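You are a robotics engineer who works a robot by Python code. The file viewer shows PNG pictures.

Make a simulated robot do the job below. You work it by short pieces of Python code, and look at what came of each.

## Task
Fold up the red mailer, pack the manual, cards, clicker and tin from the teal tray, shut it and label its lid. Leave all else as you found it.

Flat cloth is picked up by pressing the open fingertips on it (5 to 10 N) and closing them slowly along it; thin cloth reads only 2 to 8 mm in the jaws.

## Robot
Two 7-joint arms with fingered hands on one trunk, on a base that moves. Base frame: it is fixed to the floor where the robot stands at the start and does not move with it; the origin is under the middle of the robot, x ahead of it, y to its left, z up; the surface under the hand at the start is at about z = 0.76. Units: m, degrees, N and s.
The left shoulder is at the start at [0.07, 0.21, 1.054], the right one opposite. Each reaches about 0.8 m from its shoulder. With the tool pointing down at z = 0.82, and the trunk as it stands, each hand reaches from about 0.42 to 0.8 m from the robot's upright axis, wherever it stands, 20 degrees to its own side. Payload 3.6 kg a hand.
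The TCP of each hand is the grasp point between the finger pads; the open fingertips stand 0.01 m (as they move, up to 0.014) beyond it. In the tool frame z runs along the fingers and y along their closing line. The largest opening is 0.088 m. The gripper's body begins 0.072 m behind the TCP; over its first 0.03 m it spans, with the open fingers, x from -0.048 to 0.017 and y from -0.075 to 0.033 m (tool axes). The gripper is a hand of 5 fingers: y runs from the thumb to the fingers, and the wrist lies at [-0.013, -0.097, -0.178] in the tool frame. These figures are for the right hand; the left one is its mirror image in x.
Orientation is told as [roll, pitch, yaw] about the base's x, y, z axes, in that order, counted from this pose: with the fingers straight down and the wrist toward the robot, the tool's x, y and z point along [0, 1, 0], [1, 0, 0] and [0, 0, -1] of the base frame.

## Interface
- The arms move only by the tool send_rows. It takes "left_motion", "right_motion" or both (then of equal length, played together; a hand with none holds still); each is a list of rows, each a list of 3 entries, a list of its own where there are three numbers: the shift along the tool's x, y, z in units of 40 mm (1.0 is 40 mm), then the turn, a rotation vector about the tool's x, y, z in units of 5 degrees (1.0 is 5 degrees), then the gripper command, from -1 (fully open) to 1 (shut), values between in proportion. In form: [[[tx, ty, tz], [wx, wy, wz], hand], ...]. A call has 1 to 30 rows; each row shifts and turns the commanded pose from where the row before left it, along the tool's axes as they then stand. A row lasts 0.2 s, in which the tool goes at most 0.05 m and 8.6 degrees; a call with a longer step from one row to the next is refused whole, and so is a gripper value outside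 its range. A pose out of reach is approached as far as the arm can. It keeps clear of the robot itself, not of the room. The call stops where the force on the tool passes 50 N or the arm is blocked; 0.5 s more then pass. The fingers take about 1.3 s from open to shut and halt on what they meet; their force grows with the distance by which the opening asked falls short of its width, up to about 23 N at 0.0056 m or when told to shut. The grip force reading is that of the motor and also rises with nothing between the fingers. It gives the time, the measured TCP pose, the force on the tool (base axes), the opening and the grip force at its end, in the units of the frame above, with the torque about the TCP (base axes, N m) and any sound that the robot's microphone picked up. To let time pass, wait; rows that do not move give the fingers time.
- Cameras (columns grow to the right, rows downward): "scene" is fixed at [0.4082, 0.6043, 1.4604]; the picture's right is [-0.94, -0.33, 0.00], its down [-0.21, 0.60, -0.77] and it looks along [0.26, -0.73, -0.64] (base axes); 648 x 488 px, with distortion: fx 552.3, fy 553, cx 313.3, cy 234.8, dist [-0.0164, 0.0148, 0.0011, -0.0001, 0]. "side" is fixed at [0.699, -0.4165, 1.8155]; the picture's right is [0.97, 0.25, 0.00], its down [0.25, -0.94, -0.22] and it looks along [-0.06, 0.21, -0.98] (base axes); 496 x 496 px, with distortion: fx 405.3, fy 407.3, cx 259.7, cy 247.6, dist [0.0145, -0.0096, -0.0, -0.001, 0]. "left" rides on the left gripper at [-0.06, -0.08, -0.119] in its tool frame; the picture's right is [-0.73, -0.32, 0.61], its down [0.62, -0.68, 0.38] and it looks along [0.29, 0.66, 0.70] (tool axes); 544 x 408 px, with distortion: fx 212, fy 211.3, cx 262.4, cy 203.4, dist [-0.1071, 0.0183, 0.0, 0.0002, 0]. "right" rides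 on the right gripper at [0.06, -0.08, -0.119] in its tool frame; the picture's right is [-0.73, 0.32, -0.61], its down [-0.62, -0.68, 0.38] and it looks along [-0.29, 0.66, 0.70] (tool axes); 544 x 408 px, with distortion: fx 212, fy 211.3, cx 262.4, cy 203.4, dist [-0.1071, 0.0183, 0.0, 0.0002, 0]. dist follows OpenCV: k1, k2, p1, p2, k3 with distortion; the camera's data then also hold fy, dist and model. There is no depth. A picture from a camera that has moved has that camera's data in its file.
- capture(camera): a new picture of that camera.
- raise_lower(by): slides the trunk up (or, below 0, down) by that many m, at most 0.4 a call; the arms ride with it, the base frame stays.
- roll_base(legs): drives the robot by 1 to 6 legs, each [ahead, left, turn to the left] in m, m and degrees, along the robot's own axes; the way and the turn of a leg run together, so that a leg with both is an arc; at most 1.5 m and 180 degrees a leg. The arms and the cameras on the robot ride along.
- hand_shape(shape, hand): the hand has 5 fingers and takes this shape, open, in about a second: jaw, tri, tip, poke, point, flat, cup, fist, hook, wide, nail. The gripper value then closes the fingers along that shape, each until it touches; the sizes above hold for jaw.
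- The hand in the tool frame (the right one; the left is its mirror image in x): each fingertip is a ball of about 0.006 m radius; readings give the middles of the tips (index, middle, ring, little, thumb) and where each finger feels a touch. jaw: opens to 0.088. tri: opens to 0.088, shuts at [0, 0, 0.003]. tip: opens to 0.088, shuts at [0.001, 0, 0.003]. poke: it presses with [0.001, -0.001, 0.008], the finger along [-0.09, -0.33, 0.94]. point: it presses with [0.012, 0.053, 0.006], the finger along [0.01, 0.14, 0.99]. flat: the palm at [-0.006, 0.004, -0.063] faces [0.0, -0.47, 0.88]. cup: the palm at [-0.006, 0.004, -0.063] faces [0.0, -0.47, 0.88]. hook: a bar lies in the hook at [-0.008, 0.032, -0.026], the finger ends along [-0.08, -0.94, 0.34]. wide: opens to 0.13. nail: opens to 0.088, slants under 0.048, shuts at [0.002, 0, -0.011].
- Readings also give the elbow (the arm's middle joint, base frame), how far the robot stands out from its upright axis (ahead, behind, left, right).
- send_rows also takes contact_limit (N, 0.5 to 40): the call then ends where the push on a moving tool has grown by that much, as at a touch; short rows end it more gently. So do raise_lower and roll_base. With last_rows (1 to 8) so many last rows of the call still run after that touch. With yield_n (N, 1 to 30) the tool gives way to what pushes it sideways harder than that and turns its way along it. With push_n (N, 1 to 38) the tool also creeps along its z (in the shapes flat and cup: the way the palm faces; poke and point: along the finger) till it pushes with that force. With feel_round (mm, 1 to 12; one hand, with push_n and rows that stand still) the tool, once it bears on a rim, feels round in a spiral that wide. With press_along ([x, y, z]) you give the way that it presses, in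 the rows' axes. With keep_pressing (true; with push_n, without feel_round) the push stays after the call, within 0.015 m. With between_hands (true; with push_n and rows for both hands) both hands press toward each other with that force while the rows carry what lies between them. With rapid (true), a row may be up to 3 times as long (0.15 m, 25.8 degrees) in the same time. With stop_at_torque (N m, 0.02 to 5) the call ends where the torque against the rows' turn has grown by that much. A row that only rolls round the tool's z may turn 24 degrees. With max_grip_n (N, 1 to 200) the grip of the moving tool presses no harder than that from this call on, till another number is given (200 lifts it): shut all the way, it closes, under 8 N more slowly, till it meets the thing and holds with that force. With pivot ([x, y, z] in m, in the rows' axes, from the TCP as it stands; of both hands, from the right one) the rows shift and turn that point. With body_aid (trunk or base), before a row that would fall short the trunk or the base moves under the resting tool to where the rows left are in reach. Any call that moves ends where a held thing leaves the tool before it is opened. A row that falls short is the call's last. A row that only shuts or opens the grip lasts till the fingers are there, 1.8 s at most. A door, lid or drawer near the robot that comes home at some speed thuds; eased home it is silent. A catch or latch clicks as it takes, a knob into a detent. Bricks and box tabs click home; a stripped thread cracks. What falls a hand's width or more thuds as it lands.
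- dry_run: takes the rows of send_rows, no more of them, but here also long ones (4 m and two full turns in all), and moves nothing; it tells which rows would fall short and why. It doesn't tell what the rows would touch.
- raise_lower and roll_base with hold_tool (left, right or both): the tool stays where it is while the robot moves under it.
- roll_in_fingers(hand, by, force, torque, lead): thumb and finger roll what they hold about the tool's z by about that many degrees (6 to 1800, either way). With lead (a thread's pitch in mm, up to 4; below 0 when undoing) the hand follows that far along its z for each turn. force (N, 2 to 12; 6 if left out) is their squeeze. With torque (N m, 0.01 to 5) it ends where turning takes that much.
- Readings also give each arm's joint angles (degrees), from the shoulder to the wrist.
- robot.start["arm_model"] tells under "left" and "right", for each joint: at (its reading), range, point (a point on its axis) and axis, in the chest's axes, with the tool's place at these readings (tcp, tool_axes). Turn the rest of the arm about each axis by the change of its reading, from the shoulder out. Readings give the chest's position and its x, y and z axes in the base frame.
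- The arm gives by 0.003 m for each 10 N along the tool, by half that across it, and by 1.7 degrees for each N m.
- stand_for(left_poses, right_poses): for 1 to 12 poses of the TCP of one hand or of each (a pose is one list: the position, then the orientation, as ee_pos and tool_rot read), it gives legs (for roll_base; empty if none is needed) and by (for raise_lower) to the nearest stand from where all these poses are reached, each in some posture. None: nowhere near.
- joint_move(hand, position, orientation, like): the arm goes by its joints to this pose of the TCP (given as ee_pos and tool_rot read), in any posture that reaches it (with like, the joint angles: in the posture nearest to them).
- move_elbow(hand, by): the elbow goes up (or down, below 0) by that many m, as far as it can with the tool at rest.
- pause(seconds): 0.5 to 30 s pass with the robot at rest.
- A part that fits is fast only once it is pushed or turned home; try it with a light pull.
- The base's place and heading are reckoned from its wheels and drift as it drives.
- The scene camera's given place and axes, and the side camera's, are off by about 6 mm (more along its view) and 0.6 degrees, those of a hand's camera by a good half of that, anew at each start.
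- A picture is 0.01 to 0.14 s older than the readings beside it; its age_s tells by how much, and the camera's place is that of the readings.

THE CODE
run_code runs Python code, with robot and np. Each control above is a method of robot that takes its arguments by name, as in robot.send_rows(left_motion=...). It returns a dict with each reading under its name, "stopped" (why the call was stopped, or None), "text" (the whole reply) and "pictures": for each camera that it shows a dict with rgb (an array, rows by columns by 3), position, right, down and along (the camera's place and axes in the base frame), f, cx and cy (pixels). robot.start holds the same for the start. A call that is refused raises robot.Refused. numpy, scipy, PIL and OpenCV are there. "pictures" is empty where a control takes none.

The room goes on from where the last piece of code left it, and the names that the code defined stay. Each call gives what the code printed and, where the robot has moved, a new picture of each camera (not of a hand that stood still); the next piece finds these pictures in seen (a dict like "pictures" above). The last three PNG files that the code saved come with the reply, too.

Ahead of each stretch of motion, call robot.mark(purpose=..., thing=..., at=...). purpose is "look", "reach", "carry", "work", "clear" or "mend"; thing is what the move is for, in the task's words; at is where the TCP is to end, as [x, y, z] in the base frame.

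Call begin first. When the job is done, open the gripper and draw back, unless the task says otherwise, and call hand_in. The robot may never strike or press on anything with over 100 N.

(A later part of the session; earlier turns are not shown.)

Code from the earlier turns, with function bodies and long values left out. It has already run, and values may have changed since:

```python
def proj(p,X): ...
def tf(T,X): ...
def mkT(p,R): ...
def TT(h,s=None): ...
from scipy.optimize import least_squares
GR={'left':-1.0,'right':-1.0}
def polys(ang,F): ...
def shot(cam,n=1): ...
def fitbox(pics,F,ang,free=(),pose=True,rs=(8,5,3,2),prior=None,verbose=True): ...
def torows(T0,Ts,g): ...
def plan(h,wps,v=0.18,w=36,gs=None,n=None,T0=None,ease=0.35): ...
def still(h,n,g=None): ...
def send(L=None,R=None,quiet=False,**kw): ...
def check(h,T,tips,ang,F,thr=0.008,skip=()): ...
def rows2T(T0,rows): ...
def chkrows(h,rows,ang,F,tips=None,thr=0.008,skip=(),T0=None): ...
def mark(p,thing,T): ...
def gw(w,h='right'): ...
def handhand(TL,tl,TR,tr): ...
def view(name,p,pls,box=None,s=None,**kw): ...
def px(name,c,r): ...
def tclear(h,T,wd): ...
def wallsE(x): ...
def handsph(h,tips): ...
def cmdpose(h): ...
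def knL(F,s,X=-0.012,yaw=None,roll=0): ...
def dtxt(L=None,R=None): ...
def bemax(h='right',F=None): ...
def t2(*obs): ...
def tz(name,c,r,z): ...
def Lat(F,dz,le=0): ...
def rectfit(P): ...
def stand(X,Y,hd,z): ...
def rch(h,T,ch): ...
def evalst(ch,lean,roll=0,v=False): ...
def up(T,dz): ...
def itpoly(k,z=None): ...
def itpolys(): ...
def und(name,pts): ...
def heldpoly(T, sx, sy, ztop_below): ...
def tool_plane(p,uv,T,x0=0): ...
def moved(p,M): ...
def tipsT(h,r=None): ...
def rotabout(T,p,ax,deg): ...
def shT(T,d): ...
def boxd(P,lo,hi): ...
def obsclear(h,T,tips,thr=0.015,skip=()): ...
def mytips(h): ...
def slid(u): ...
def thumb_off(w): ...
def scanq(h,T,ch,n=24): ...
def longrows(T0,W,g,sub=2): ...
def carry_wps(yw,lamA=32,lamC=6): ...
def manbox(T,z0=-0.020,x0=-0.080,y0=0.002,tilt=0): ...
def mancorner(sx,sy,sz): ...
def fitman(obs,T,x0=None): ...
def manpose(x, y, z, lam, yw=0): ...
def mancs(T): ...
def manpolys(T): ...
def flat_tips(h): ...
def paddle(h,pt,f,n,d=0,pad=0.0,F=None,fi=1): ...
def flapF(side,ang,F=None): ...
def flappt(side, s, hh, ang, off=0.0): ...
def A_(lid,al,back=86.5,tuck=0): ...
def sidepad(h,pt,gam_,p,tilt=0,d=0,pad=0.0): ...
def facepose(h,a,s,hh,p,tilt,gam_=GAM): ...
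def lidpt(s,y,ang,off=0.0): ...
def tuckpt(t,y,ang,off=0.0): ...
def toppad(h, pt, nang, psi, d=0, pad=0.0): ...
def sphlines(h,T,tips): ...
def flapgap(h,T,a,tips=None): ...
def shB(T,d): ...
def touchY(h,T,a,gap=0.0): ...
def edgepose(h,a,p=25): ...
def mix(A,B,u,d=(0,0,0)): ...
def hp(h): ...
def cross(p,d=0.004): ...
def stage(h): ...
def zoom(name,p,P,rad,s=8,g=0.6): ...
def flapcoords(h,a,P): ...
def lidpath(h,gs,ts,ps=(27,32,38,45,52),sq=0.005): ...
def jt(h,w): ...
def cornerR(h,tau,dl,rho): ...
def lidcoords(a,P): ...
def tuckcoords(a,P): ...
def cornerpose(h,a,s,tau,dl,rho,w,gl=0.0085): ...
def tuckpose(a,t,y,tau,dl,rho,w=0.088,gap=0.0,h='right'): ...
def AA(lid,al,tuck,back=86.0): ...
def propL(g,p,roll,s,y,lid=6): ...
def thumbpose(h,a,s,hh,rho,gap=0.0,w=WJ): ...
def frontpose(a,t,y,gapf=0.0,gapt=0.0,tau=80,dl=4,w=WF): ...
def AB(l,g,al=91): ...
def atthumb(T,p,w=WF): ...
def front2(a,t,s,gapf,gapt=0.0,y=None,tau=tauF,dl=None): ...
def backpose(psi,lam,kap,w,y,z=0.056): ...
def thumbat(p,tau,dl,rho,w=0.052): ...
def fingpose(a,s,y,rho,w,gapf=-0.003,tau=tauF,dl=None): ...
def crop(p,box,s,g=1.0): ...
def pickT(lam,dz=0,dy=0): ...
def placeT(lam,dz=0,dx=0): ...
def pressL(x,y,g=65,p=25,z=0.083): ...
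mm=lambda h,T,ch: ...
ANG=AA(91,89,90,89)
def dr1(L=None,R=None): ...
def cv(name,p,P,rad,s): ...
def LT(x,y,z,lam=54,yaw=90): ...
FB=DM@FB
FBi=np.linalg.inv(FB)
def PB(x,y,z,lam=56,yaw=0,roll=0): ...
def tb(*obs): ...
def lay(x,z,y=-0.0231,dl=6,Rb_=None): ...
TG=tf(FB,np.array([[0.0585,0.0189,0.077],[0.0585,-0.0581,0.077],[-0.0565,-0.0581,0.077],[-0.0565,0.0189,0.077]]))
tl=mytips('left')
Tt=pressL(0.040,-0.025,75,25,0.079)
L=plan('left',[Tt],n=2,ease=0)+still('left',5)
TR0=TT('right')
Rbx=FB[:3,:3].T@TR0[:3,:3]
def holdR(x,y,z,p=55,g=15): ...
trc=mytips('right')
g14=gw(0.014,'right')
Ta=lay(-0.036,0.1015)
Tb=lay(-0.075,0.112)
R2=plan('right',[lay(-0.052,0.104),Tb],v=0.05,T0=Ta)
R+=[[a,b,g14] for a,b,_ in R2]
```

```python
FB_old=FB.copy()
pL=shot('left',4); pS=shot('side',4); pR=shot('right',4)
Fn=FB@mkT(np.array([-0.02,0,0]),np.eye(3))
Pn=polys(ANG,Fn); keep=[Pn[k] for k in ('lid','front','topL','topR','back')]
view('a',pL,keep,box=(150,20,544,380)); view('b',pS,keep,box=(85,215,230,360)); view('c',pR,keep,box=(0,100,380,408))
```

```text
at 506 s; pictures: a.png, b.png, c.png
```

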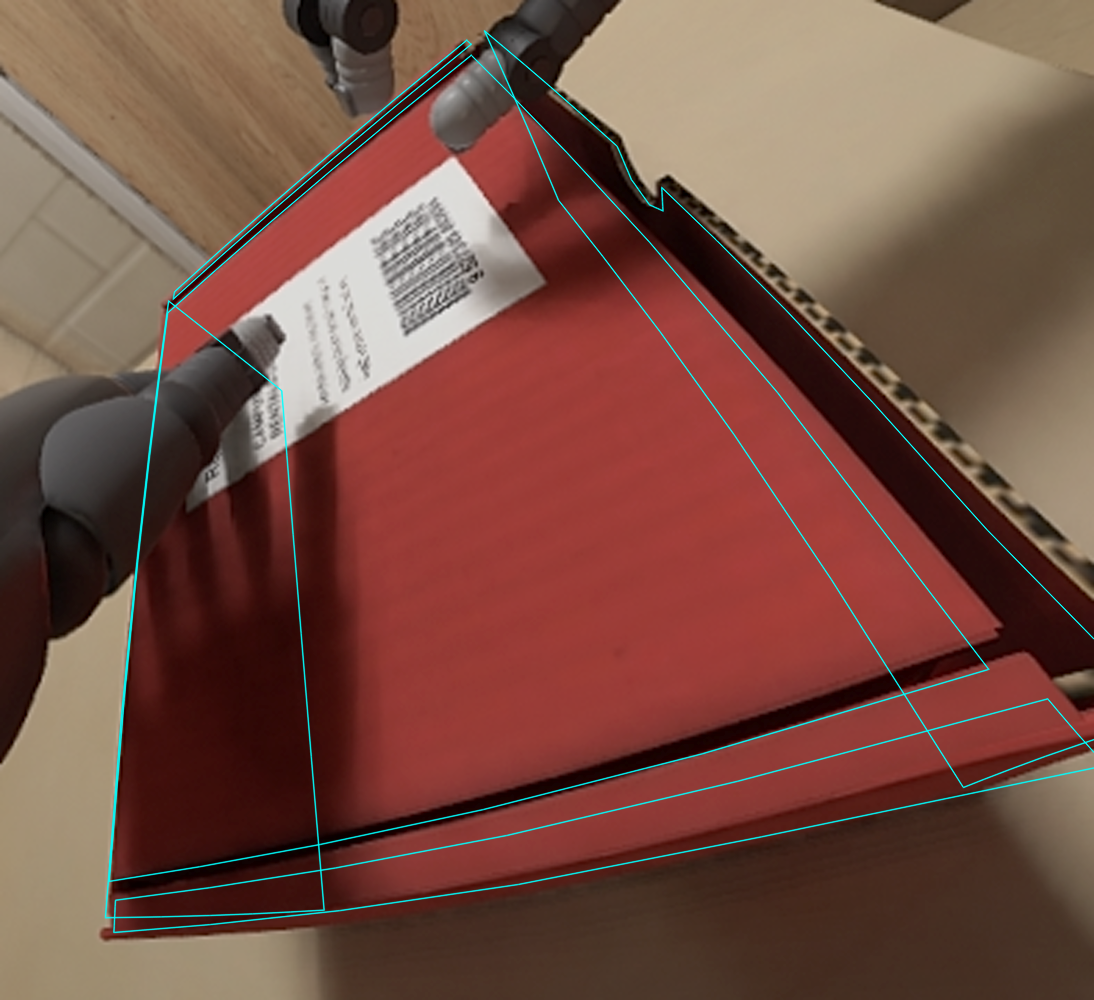

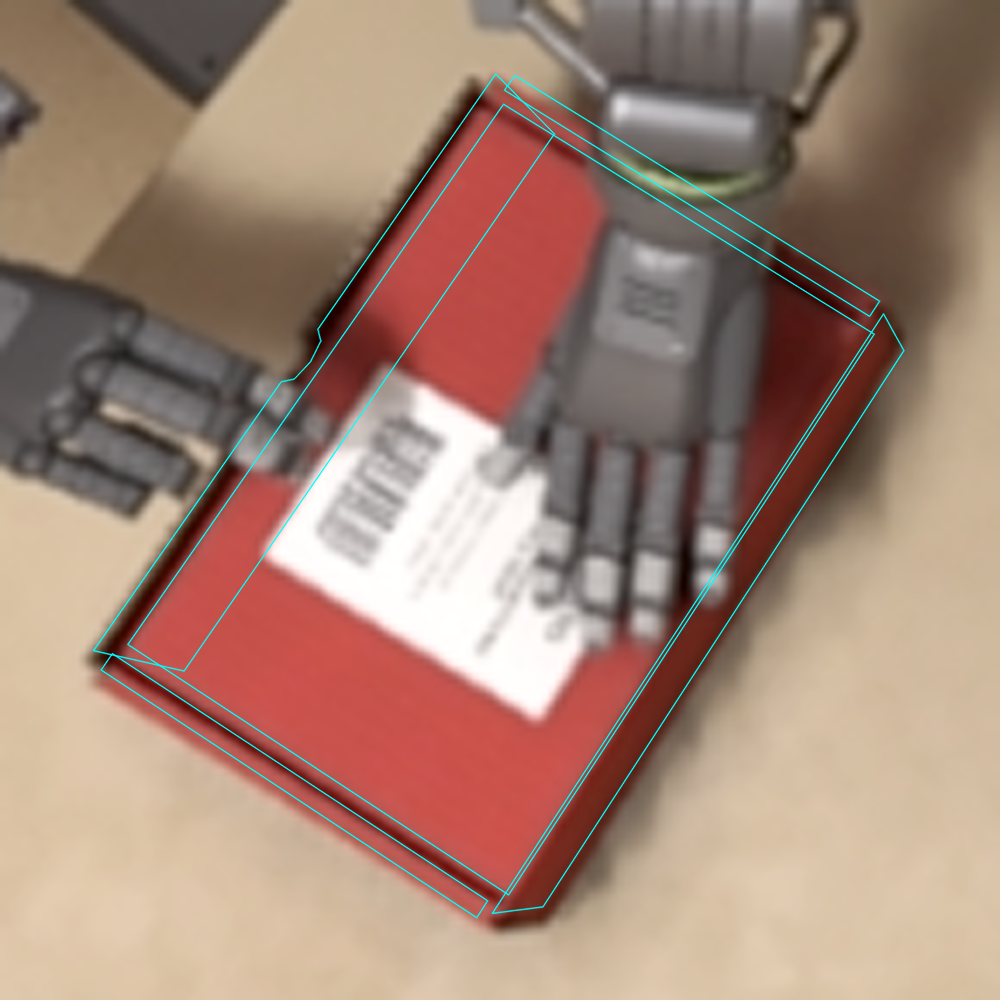

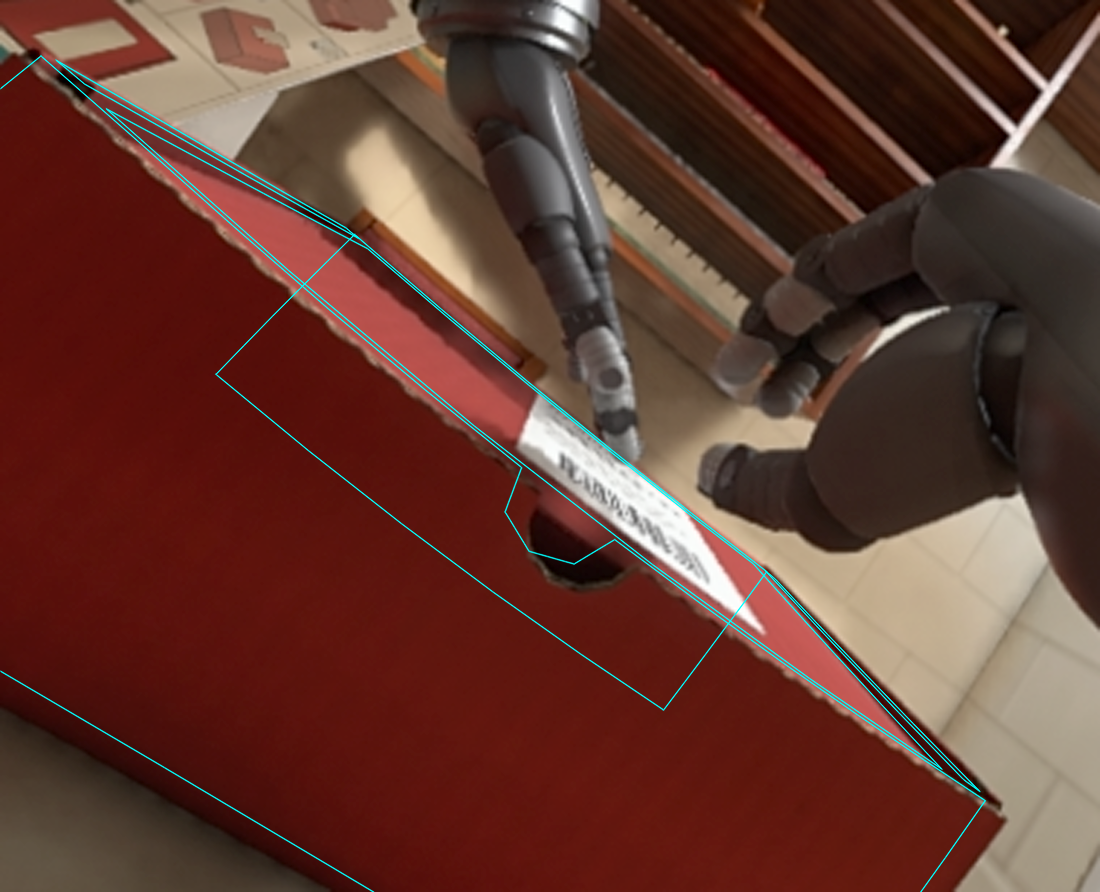

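```python
Fn2,_=fitbox([pL,pS,pR],Fn,ANG,rs=(6,4,3,2))
print((np.linalg.inv(FB_old)@Fn2).round(4))
Fn3,_=fitbox([pL,pS],Fn,ANG,rs=(6,4,3,2))
print((np.linalg.inv(FB_old)@Fn3).round(4))
def onplane(name,c,r,z,F):
    p,u=px(name,c,r)
    f=lambda q: proj(p,tf(F,np.array([[q[0],q[1],z]])))[0]-u
    return least_squares(f,[0,0]).x.round(4)
for F in (Fn2,):
    print('left cam', [onplane('a',*c,0.077,F) for c in ((452,155),(547,282),(187,512))])
    print('left cam lid', [onplane('a',*c,0.077,F) for c in ((1003,630),(110,882),(168,305))])
    print('side', [onplane('b',*c,0.077,F) for c in ((385,360),(261,553),(541,724))])
    print('side lid', [onplane('b',*c,0.077,F) for c in ((490,108),(122,645),(503,897))])
```

```text
fit n [115, 204, 141] mad 0.59 pos [ 0.4263 -0.3709  0.7625] yaw -15.74 {'front': 87.2, 'back': 89.0, 'lid': 91.0, 'dustR': 89.0, 'ebR': 90.0, 'efR': 90.0, 'efL': 90.0, 'ebL': 90.0, 'outR': 88.4, 'topR': 90.0, 'inR': 90.0, 'outL': 89.0, 'topL': 90.0, 'inL': 90.0, 'dustL': 89.0, 'tuck': 90.0}
[[ 0.9996 -0.0291  0.     -0.019 ]
 [ 0.0291  0.9996  0.     -0.0002]
 [ 0.      0.      1.      0.    ]
 [ 0.      0.      0.      1.    ]]
fit n [124, 190] mad 0.49 pos [ 0.4264 -0.3697  0.7625] yaw -15.93 {'front': 87.2, 'back': 89.0, 'lid': 91.0, 'dustR': 89.0, 'ebR': 90.0, 'efR': 90.0, 'efL': 90.0, 'ebL': 90.0, 'outR': 88.4, 'topR': 90.0, 'inR': 90.0, 'outL': 89.0, 'topL': 90.0, 'inL': 90.0, 'dustL': 89.0, 'tuck': 90.0}
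[[ 0.9997 -0.0257  0.     -0.0192]
 [ 0.0257  0.9997  0.      0.0009]
 [ 0.      0.      1.      0.    ]
 [ 0.      0.      0.      1.    ]]
left cam [array([-0.0557, -0.0559]), array([-0.0564,  0.019 ]), array([0.0584, 0.0155])]
left cam lid [array([-0.0773,  0.112 ]), array([0.0838, 0.111 ]), array([ 0.0778, -0.1194])]
side [array([-0.0586,  0.0163]), array([-0.0582, -0.0615]), array([ 0.0577, -0.0619])]
side lid [array([-0.0769,  0.1114]), array([-0.0817, -0.1114]), array([ 0.0779, -0.1164])]
at 506 s; pictures: none, as the robot has not moved
```

```python
TG=tf(Fn2,tf(FBi,TG)); FB=Fn2.copy(); FBi=np.linalg.inv(FB)
print(tf(FBi,hp('left')).round(4)); print(tf(FBi,hp('right')).round(4))
Th=holdR(-0.048,-0.099,0.086,55,15)
W=[holdR(-0.054,-0.07,0.108,45,10),holdR(-0.048,-0.099,0.096,55,15),Th]
Rh=plan('right',W,v=0.12); Rh=[[a,b,1.0] for a,b,_ in Rh]
print(len(Rh),dr1(None,Rh)); chkrows('right',Rh,ANG,FB,tips=trc,thr=0.006)
T0L,dl_=cmdpose('left'); print(dl_)
pt0=tf(FBi,tf(T0L,flat_tips('left')[1])); print(pt0)
zc=pt0[2]
PTS=[(-0.034,-0.025),(-0.034,-0.054),(-0.034,0.008),(0.003,0.008),(0.003,-0.055),(0.040,-0.055),(0.040,0.008)]
for g in (70,75,80):
    W=[pressL(x,y,g,25,zc) for x,y in PTS]
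    L=plan('left',W,v=0.075,T0=T0L); print(g,len(L),dr1(L[:30],None), min(handhand(T,tl,Th,trc)[0] for T in rows2T(T0L,L)))
```

```text
[[ 0.0356 -0.02    0.083 ]
 [ 0.0579 -0.0255  0.0804]
 [ 0.0729 -0.0143  0.0845]
 [ 0.0865  0.0095  0.0928]
 [ 0.005   0.0049  0.1003]]
[[-0.0502 -0.0123  0.1234]
 [-0.049  -0.0268  0.1238]
 [-0.0996 -0.0451  0.1323]
 [-0.1055 -0.0541  0.1349]
 [-0.0636 -0.0241  0.1008]]
7 every row is in reach
  chk right 6 {'lid': ('thumb', 4)}
[ 0.0011 -0.001  -0.0029]
[ 0.0579 -0.0263  0.0759]
70 28 every row is in reach 28
75 28 every row is in reach 28
80 27 every row is in reach 28
at 506 s; pictures: scene, side
```

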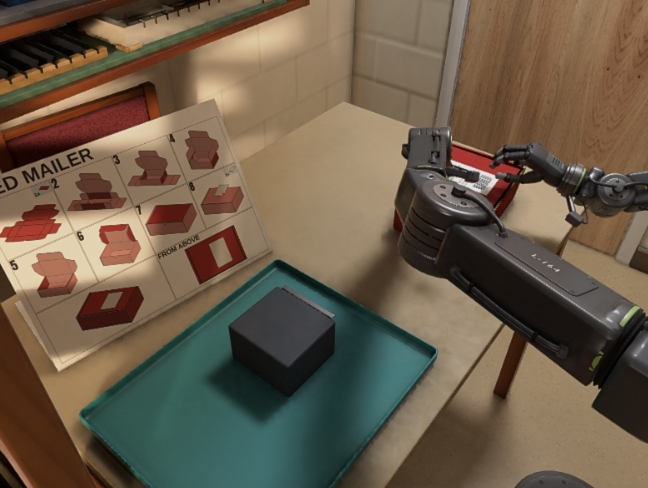

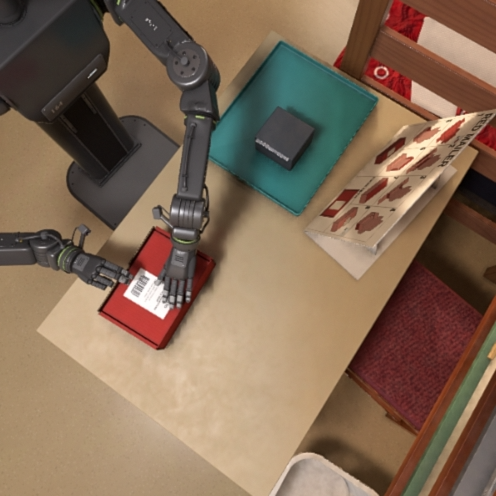

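```python
Th=holdR(-0.035,-0.120,0.088,55,15)
W=[holdR(-0.050,-0.075,0.108,43,10),holdR(-0.036,-0.118,0.098,55,15),Th]
Rh=plan('right',W,v=0.12); Rh=[[a,b,1.0] for a,b,_ in Rh]
print(len(Rh),dr1(None,Rh)); chkrows('right',Rh,ANG,FB,tips=trc,thr=0.006)
mark('reach','red mailer',Th)
r=send(None,Rh)
print(tf(FBi,hp('right')).round(4))
if r['stopped'] is None:
    mark('work','red mailer',holdR(-0.035,-0.120,0.084,55,15))
    r=send(None,still('right',5),push_n=8,press_along=list(TT('right')[:3,:3].T@np.array([0,0,-1.])),keep_pressing=True)
    print(tf(FBi,hp('right')).round(4))
for cam in ('side','right','left'):
    p=shot(cam,3)
    view('v_'+cam,p,[np.vstack([TG,TG[:1]])], box=(80,230,220,370) if cam=='side' else (0,0,544,408))
```

```text
7 every row is in reach
  chk right 6 {'outR': ('thumb', 6), 'topR': ('thumb', 5), 'inR': ('thumb', 5)}
t 508.6 stopped None
   left_force: [-1.1, -0.4, 4.6]
   right_ee_pos: [0.3633, -0.4782, 0.8573]
   right_tool_rot: [-0.7, -34.9, -0.5]
   right_force: [-0.4, 0.0, 0.6]
   right_torque: [-0.03, -0.02, 0.01]
   right_width: 0.0001
   right_grasp_force: 14.2
   right_joint angles: [51.1, 85.0, -67.5, 105.6, -51.6, 4.7, 132.3]
   right joints allow a turn about the tool's z of: [0.0, -300.0]
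   stops so far: 1, the hardest at 53 N
[[-0.0287 -0.1135  0.0938]
 [-0.0276 -0.1294  0.0943]
 [-0.0606 -0.1493  0.1344]
 [-0.0614 -0.1588  0.139 ]
 [-0.0293 -0.1211  0.095 ]]
t 510.3 stopped None
   left_force: [-0.7, 0.3, 4.8]
   right_ee_pos: [0.3632, -0.4789, 0.8478]
   right_tool_rot: [-0.8, -35.1, -0.6]
   right_force: [0.3, -2.5, 7.3]
   right_mean force: [0.18, -0.89, 3.85]
   right_still pressing with: 8
   right_torque: [-0.02, -0.05, -0.02]
   right_width: 0.0001
   right_grasp_force: 13.7
   right_joint angles: [41.8, 83.9, -59.2, 104.7, -43.8, 4.2, 122.9]
   right joints allow a turn about the tool's z of: [0.0, -290.0]
   stops so far: 1, the hardest at 53 N
[[-0.0269 -0.1124  0.0851]
 [-0.0267 -0.1277  0.0843]
 [-0.0601 -0.1501  0.1283]
 [-0.0607 -0.1597  0.131 ]
 [-0.0298 -0.1195  0.0876]]
at 510 s; pictures: scene, right, side, v_side.png, v_right.png, v_left.png
```

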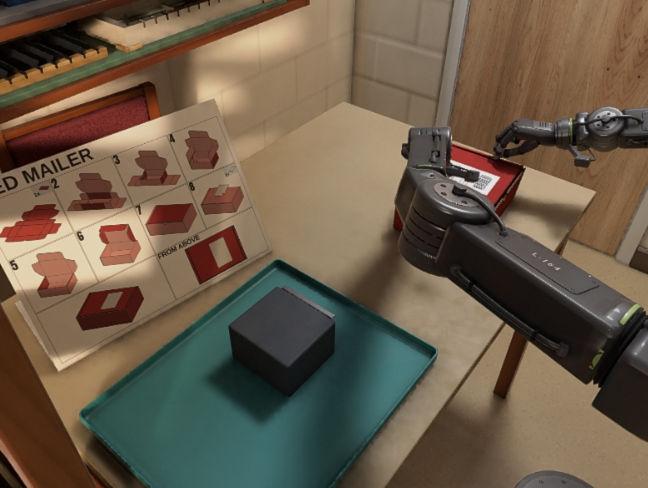

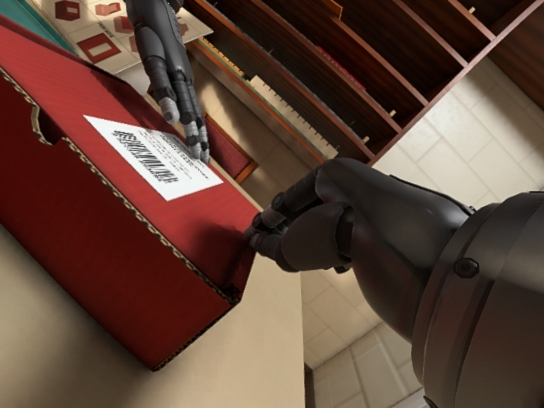

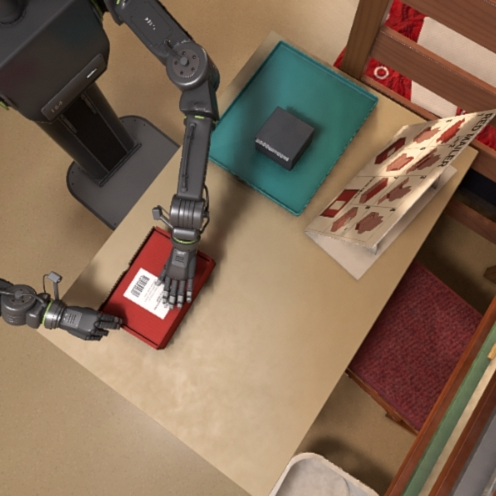

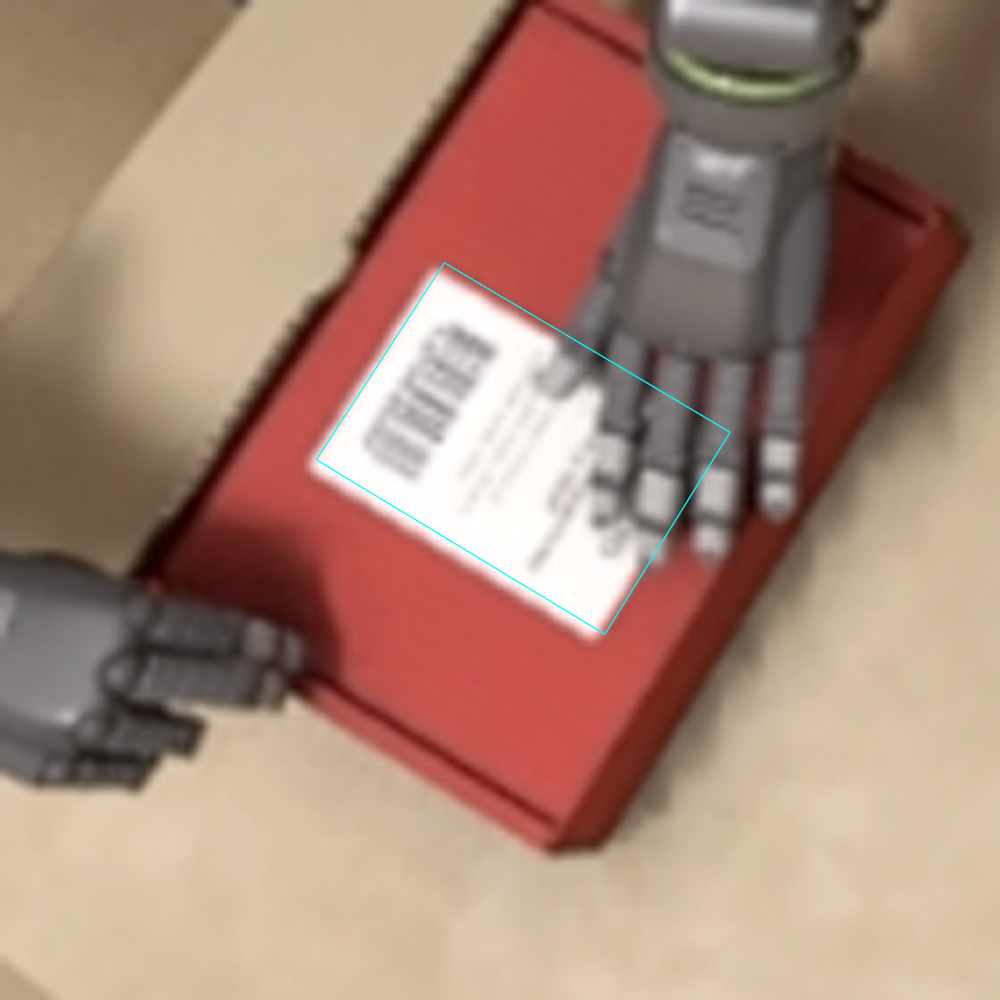

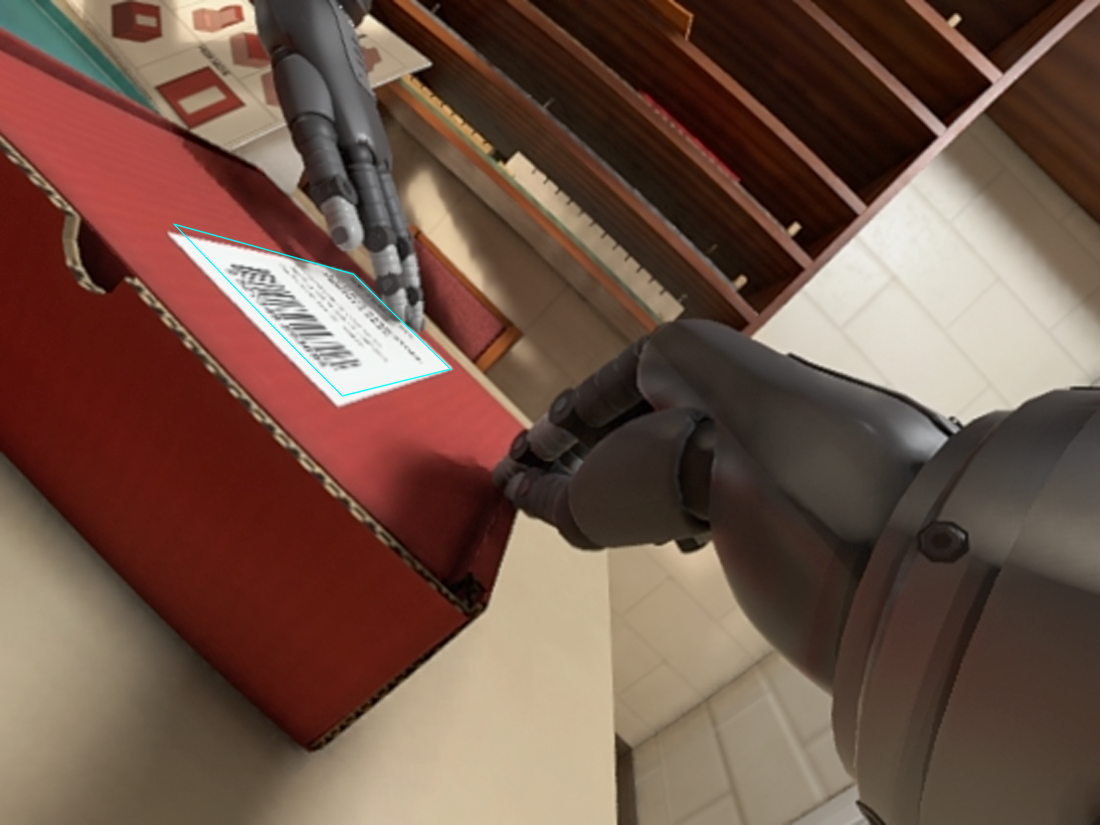

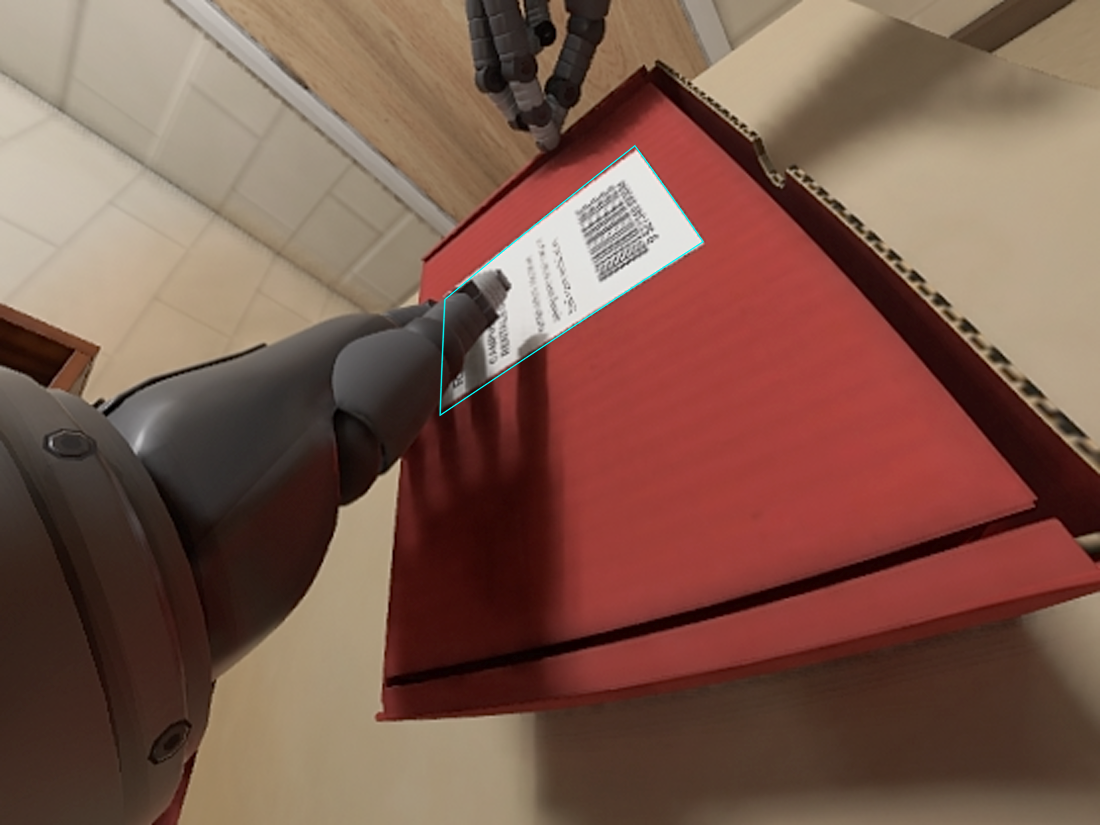

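```python
T0L,dl_=cmdpose('left'); zc=tf(FBi,tf(T0L,flat_tips('left')[1]))[2]; print(zc)
W=[pressL(-0.034,-0.025,75,25,zc)]
L=plan('left',W,v=0.05,T0=T0L); print(len(L),dr1(L,None))
mark('work','label',W[-1])
r=send(L,None,push_n=6,press_along=list(TT('left')[:3,:3].T@np.array([0,0,-1.])),keep_pressing=True)
print(tf(FBi,hp('left')).round(4))
for cam in ('side','right','left'):
    p=shot(cam,3)
    view('v_'+cam,p,[np.vstack([TG,TG[:1]])], box=(80,230,220,370) if cam=='side' else (0,0,544,408))
```

```text
0.07547110819055625
12 every row is in reach
t 513.4 stopped None
   left_ee_pos: [0.3806, -0.2978, 0.8199]
   left_tool_rot: [0.1, -3.1, -90.4]
   left_force: [2.7, -0.4, 5.6]
   left_still pressing with: 6
   left_torque: [-0.47, 0.03, 0.21]
   left_width: 0.0
   left_grasp_force: 0.0
   left_touch: [-, [0.0093, 0.0891, -0.0137], -, -, -]
   left_joint angles: [102.4, -1.7, -116.7, 83.0, 88.3, -27.3, 26.9]
   right_force: [-0.6, -2.2, 8.7]
   left joints allow a turn about the tool's z of: [0.0, 0.0]
   stops so far: 1, the hardest at 53 N
[[-0.0524 -0.0221  0.083 ]
 [-0.0299 -0.0239  0.0779]
 [-0.0159 -0.0128  0.082 ]
 [-0.0031  0.0113  0.0904]
 [-0.0844  0.0037  0.0985]]
at 513 s; pictures: scene, left, side, v_side.png, v_right.png, v_left.png
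```

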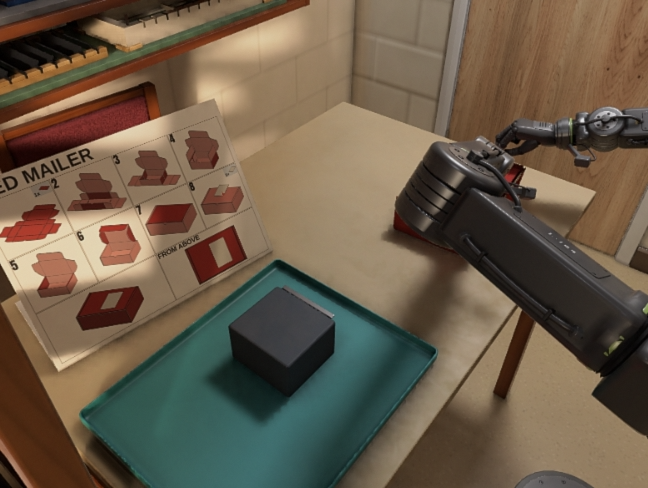

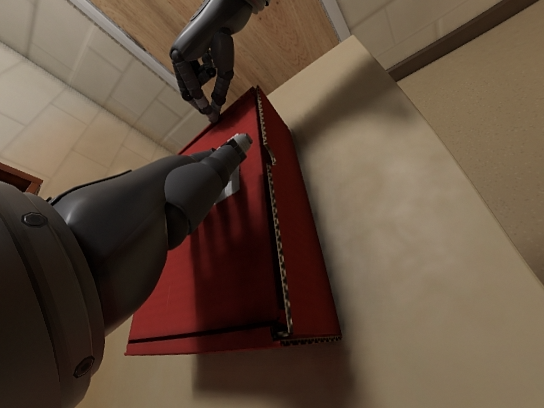

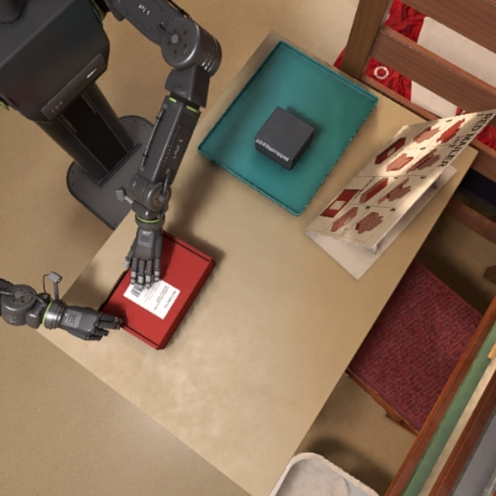

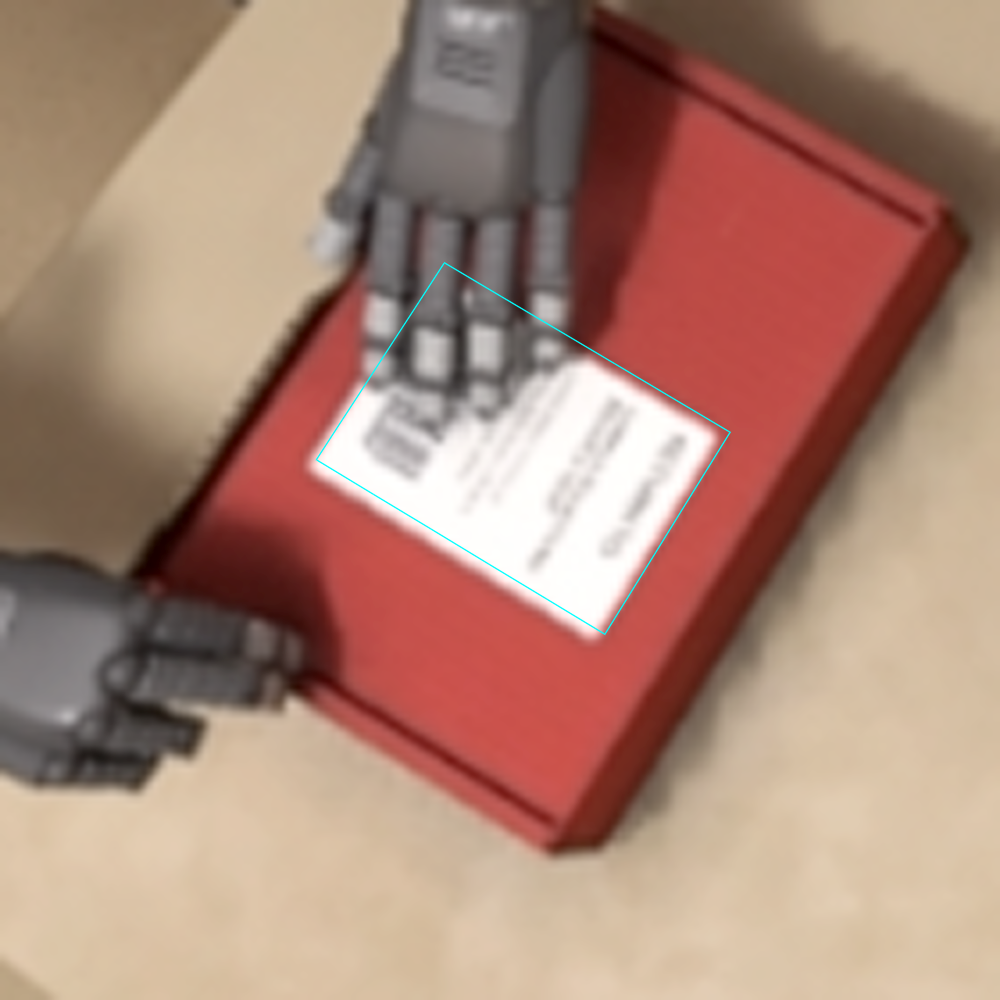

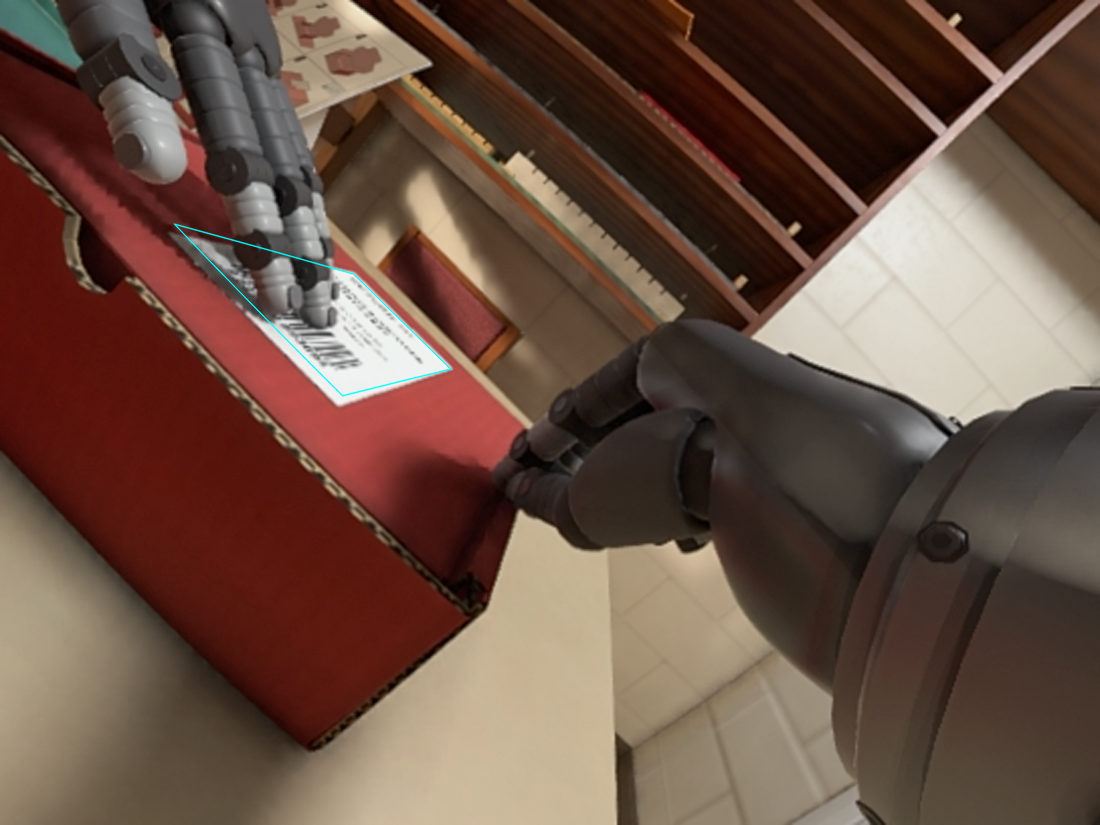

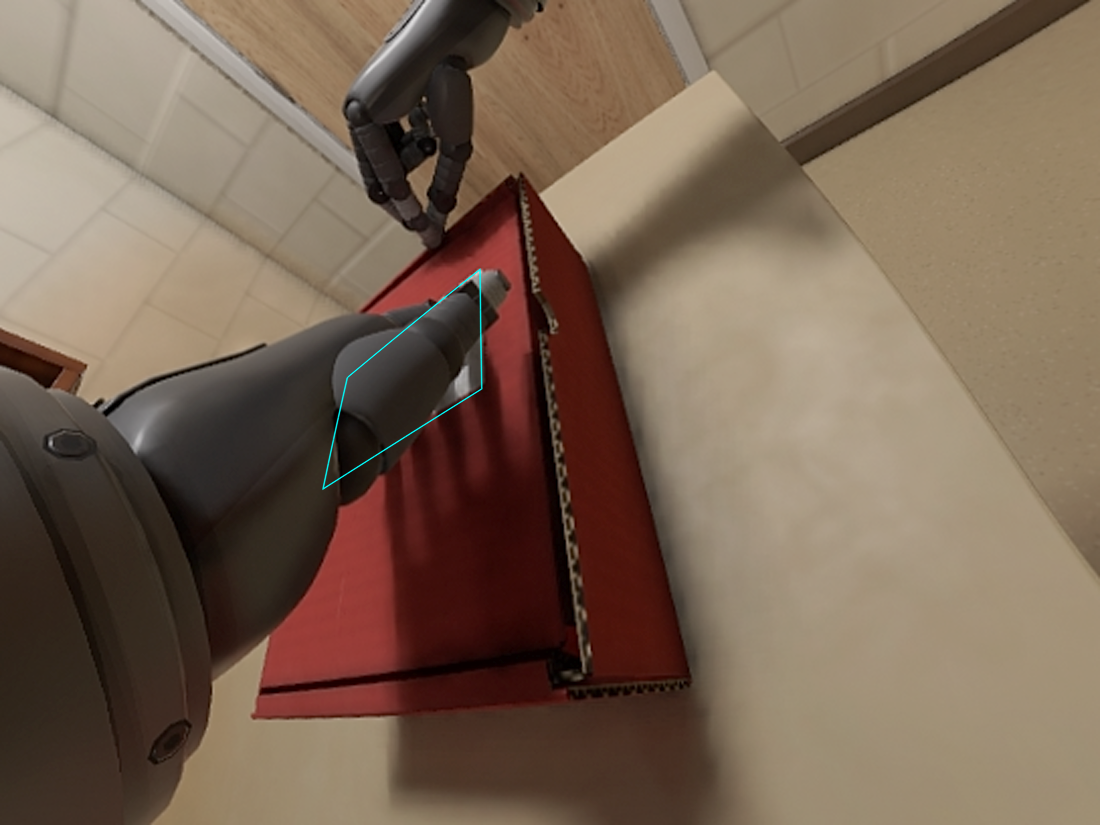

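```python
T0L,dl_=cmdpose('left'); c0=tf(FBi,tf(T0L,flat_tips('left')[1])); zc=c0[2]; print(c0)
PTS=[(-0.055,-0.025),(-0.054,-0.054),(0.055,-0.054),(0.054,-0.038),(-0.046,-0.038),(-0.052,-0.006),(0.055,-0.006),(0.054,0.010),(-0.056,0.010)]
for g in (65,70,75):
    W=[pressL(x,y,g,25,zc) for x,y in PTS]
    L1=plan('left',W[:5],v=0.08,T0=T0L); L2=plan('left',W[5:],v=0.08,T0=W[4])
    Lall=plan('left',W,v=0.10,T0=T0L)
    print(g,len(L1),len(L2),len(Lall),dr1(Lall[:30],None), min(handhand(T,tl,TT('right'),mytips('right'))[0] for T in rows2T(T0L,Lall)))
print(robot.dry_run(left_motion=Lall[:30])['text'])
```

```text
[-0.0343 -0.0249  0.0732]
65 20 19 30 every row is in reach 38
70 20 19 30 every row is in reach 39
75 19 19 29 every row is in reach 39
every row is in reach
left fingertips at the last pose, as now bent (base frame): [[0.357, -0.337, 0.843], [0.377, -0.346, 0.838], [0.394, -0.339, 0.842], [0.413, -0.32, 0.851], [0.333, -0.303, 0.859]]
at 513 s; pictures: scene, side
```

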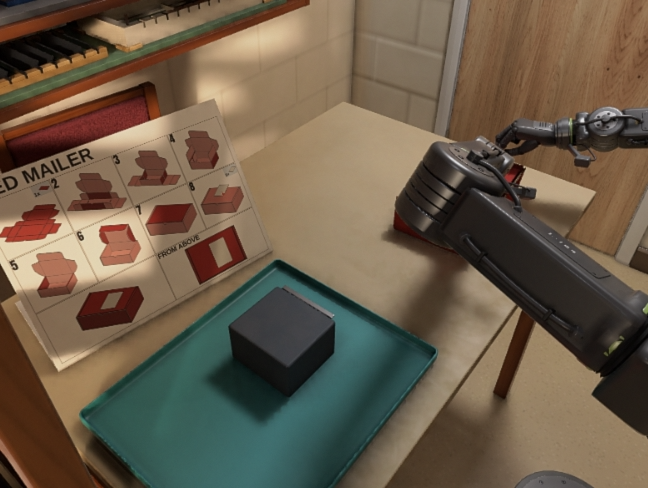

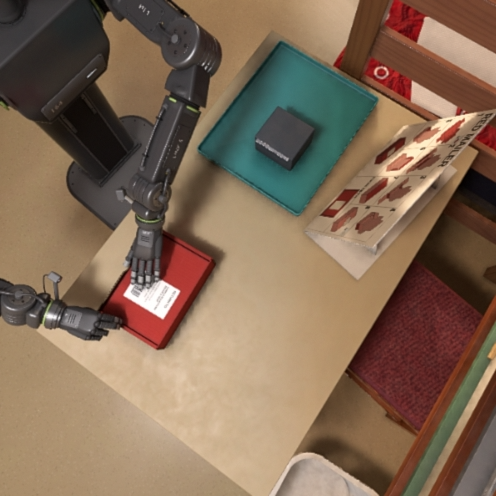

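```python
def lanes(p0,pts,z,T0,step=0.016,g=75):
    Ts=[];a=np.array(p0[:2])
    for b in pts:
        b=np.array(b); n=max(1,int(np.ceil(np.linalg.norm(b-a)/step)))
        Ts+=[pressL(*(a+(b-a)*k/n),g,25,z) for k in range(1,n+1)]; a=b
    return torows(T0,Ts,GR['left'])
L=lanes(c0,PTS[:5],zc,T0L); print(len(L),dr1(L,None))
mark('work','label',pressL(*PTS[4],75,25,zc))
r=send(L,None,push_n=6,press_along=list(TT('left')[:3,:3].T@np.array([0,0,-1.])),keep_pressing=True)
print(tf(FBi,hp('left')).round(4))
for cam in ('side','right'):
    p=shot(cam,3)
    view('v_'+cam,p,[np.vstack([TG,TG[:1]])], box=(80,230,220,370) if cam=='side' else (0,0,330,400))
```

```text
20 every row is in reach
t 518.0 stopped None
   left_ee_pos: [0.3646, -0.3069, 0.8222]
   left_tool_rot: [-0.4, -3.2, -90.6]
   left_force: [3.1, -1.7, 6.1]
   left_still pressing with: 6
   left_torque: [-0.46, 0.02, 0.22]
   left_width: 0.0
   left_grasp_force: 0.1
   left_touch: [-, [0.0067, 0.0873, -0.0111], -, -, -]
   left_joint angles: [97.7, -1.8, -110.2, 82.4, 82.3, -33.2, 28.1]
   right_force: [-1.1, -1.3, 8.3]
   left joints allow a turn about the tool's z of: [70.0, -80.0]
   stops so far: 1, the hardest at 53 N
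[[-0.0654 -0.0352  0.0855]
 [-0.0472 -0.0367  0.0783]
 [-0.029  -0.026   0.0842]
 [-0.0159 -0.0019  0.0924]
 [-0.0972 -0.0092  0.1012]]
at 518 s; pictures: scene, left, side, v_side.png, v_right.png
```

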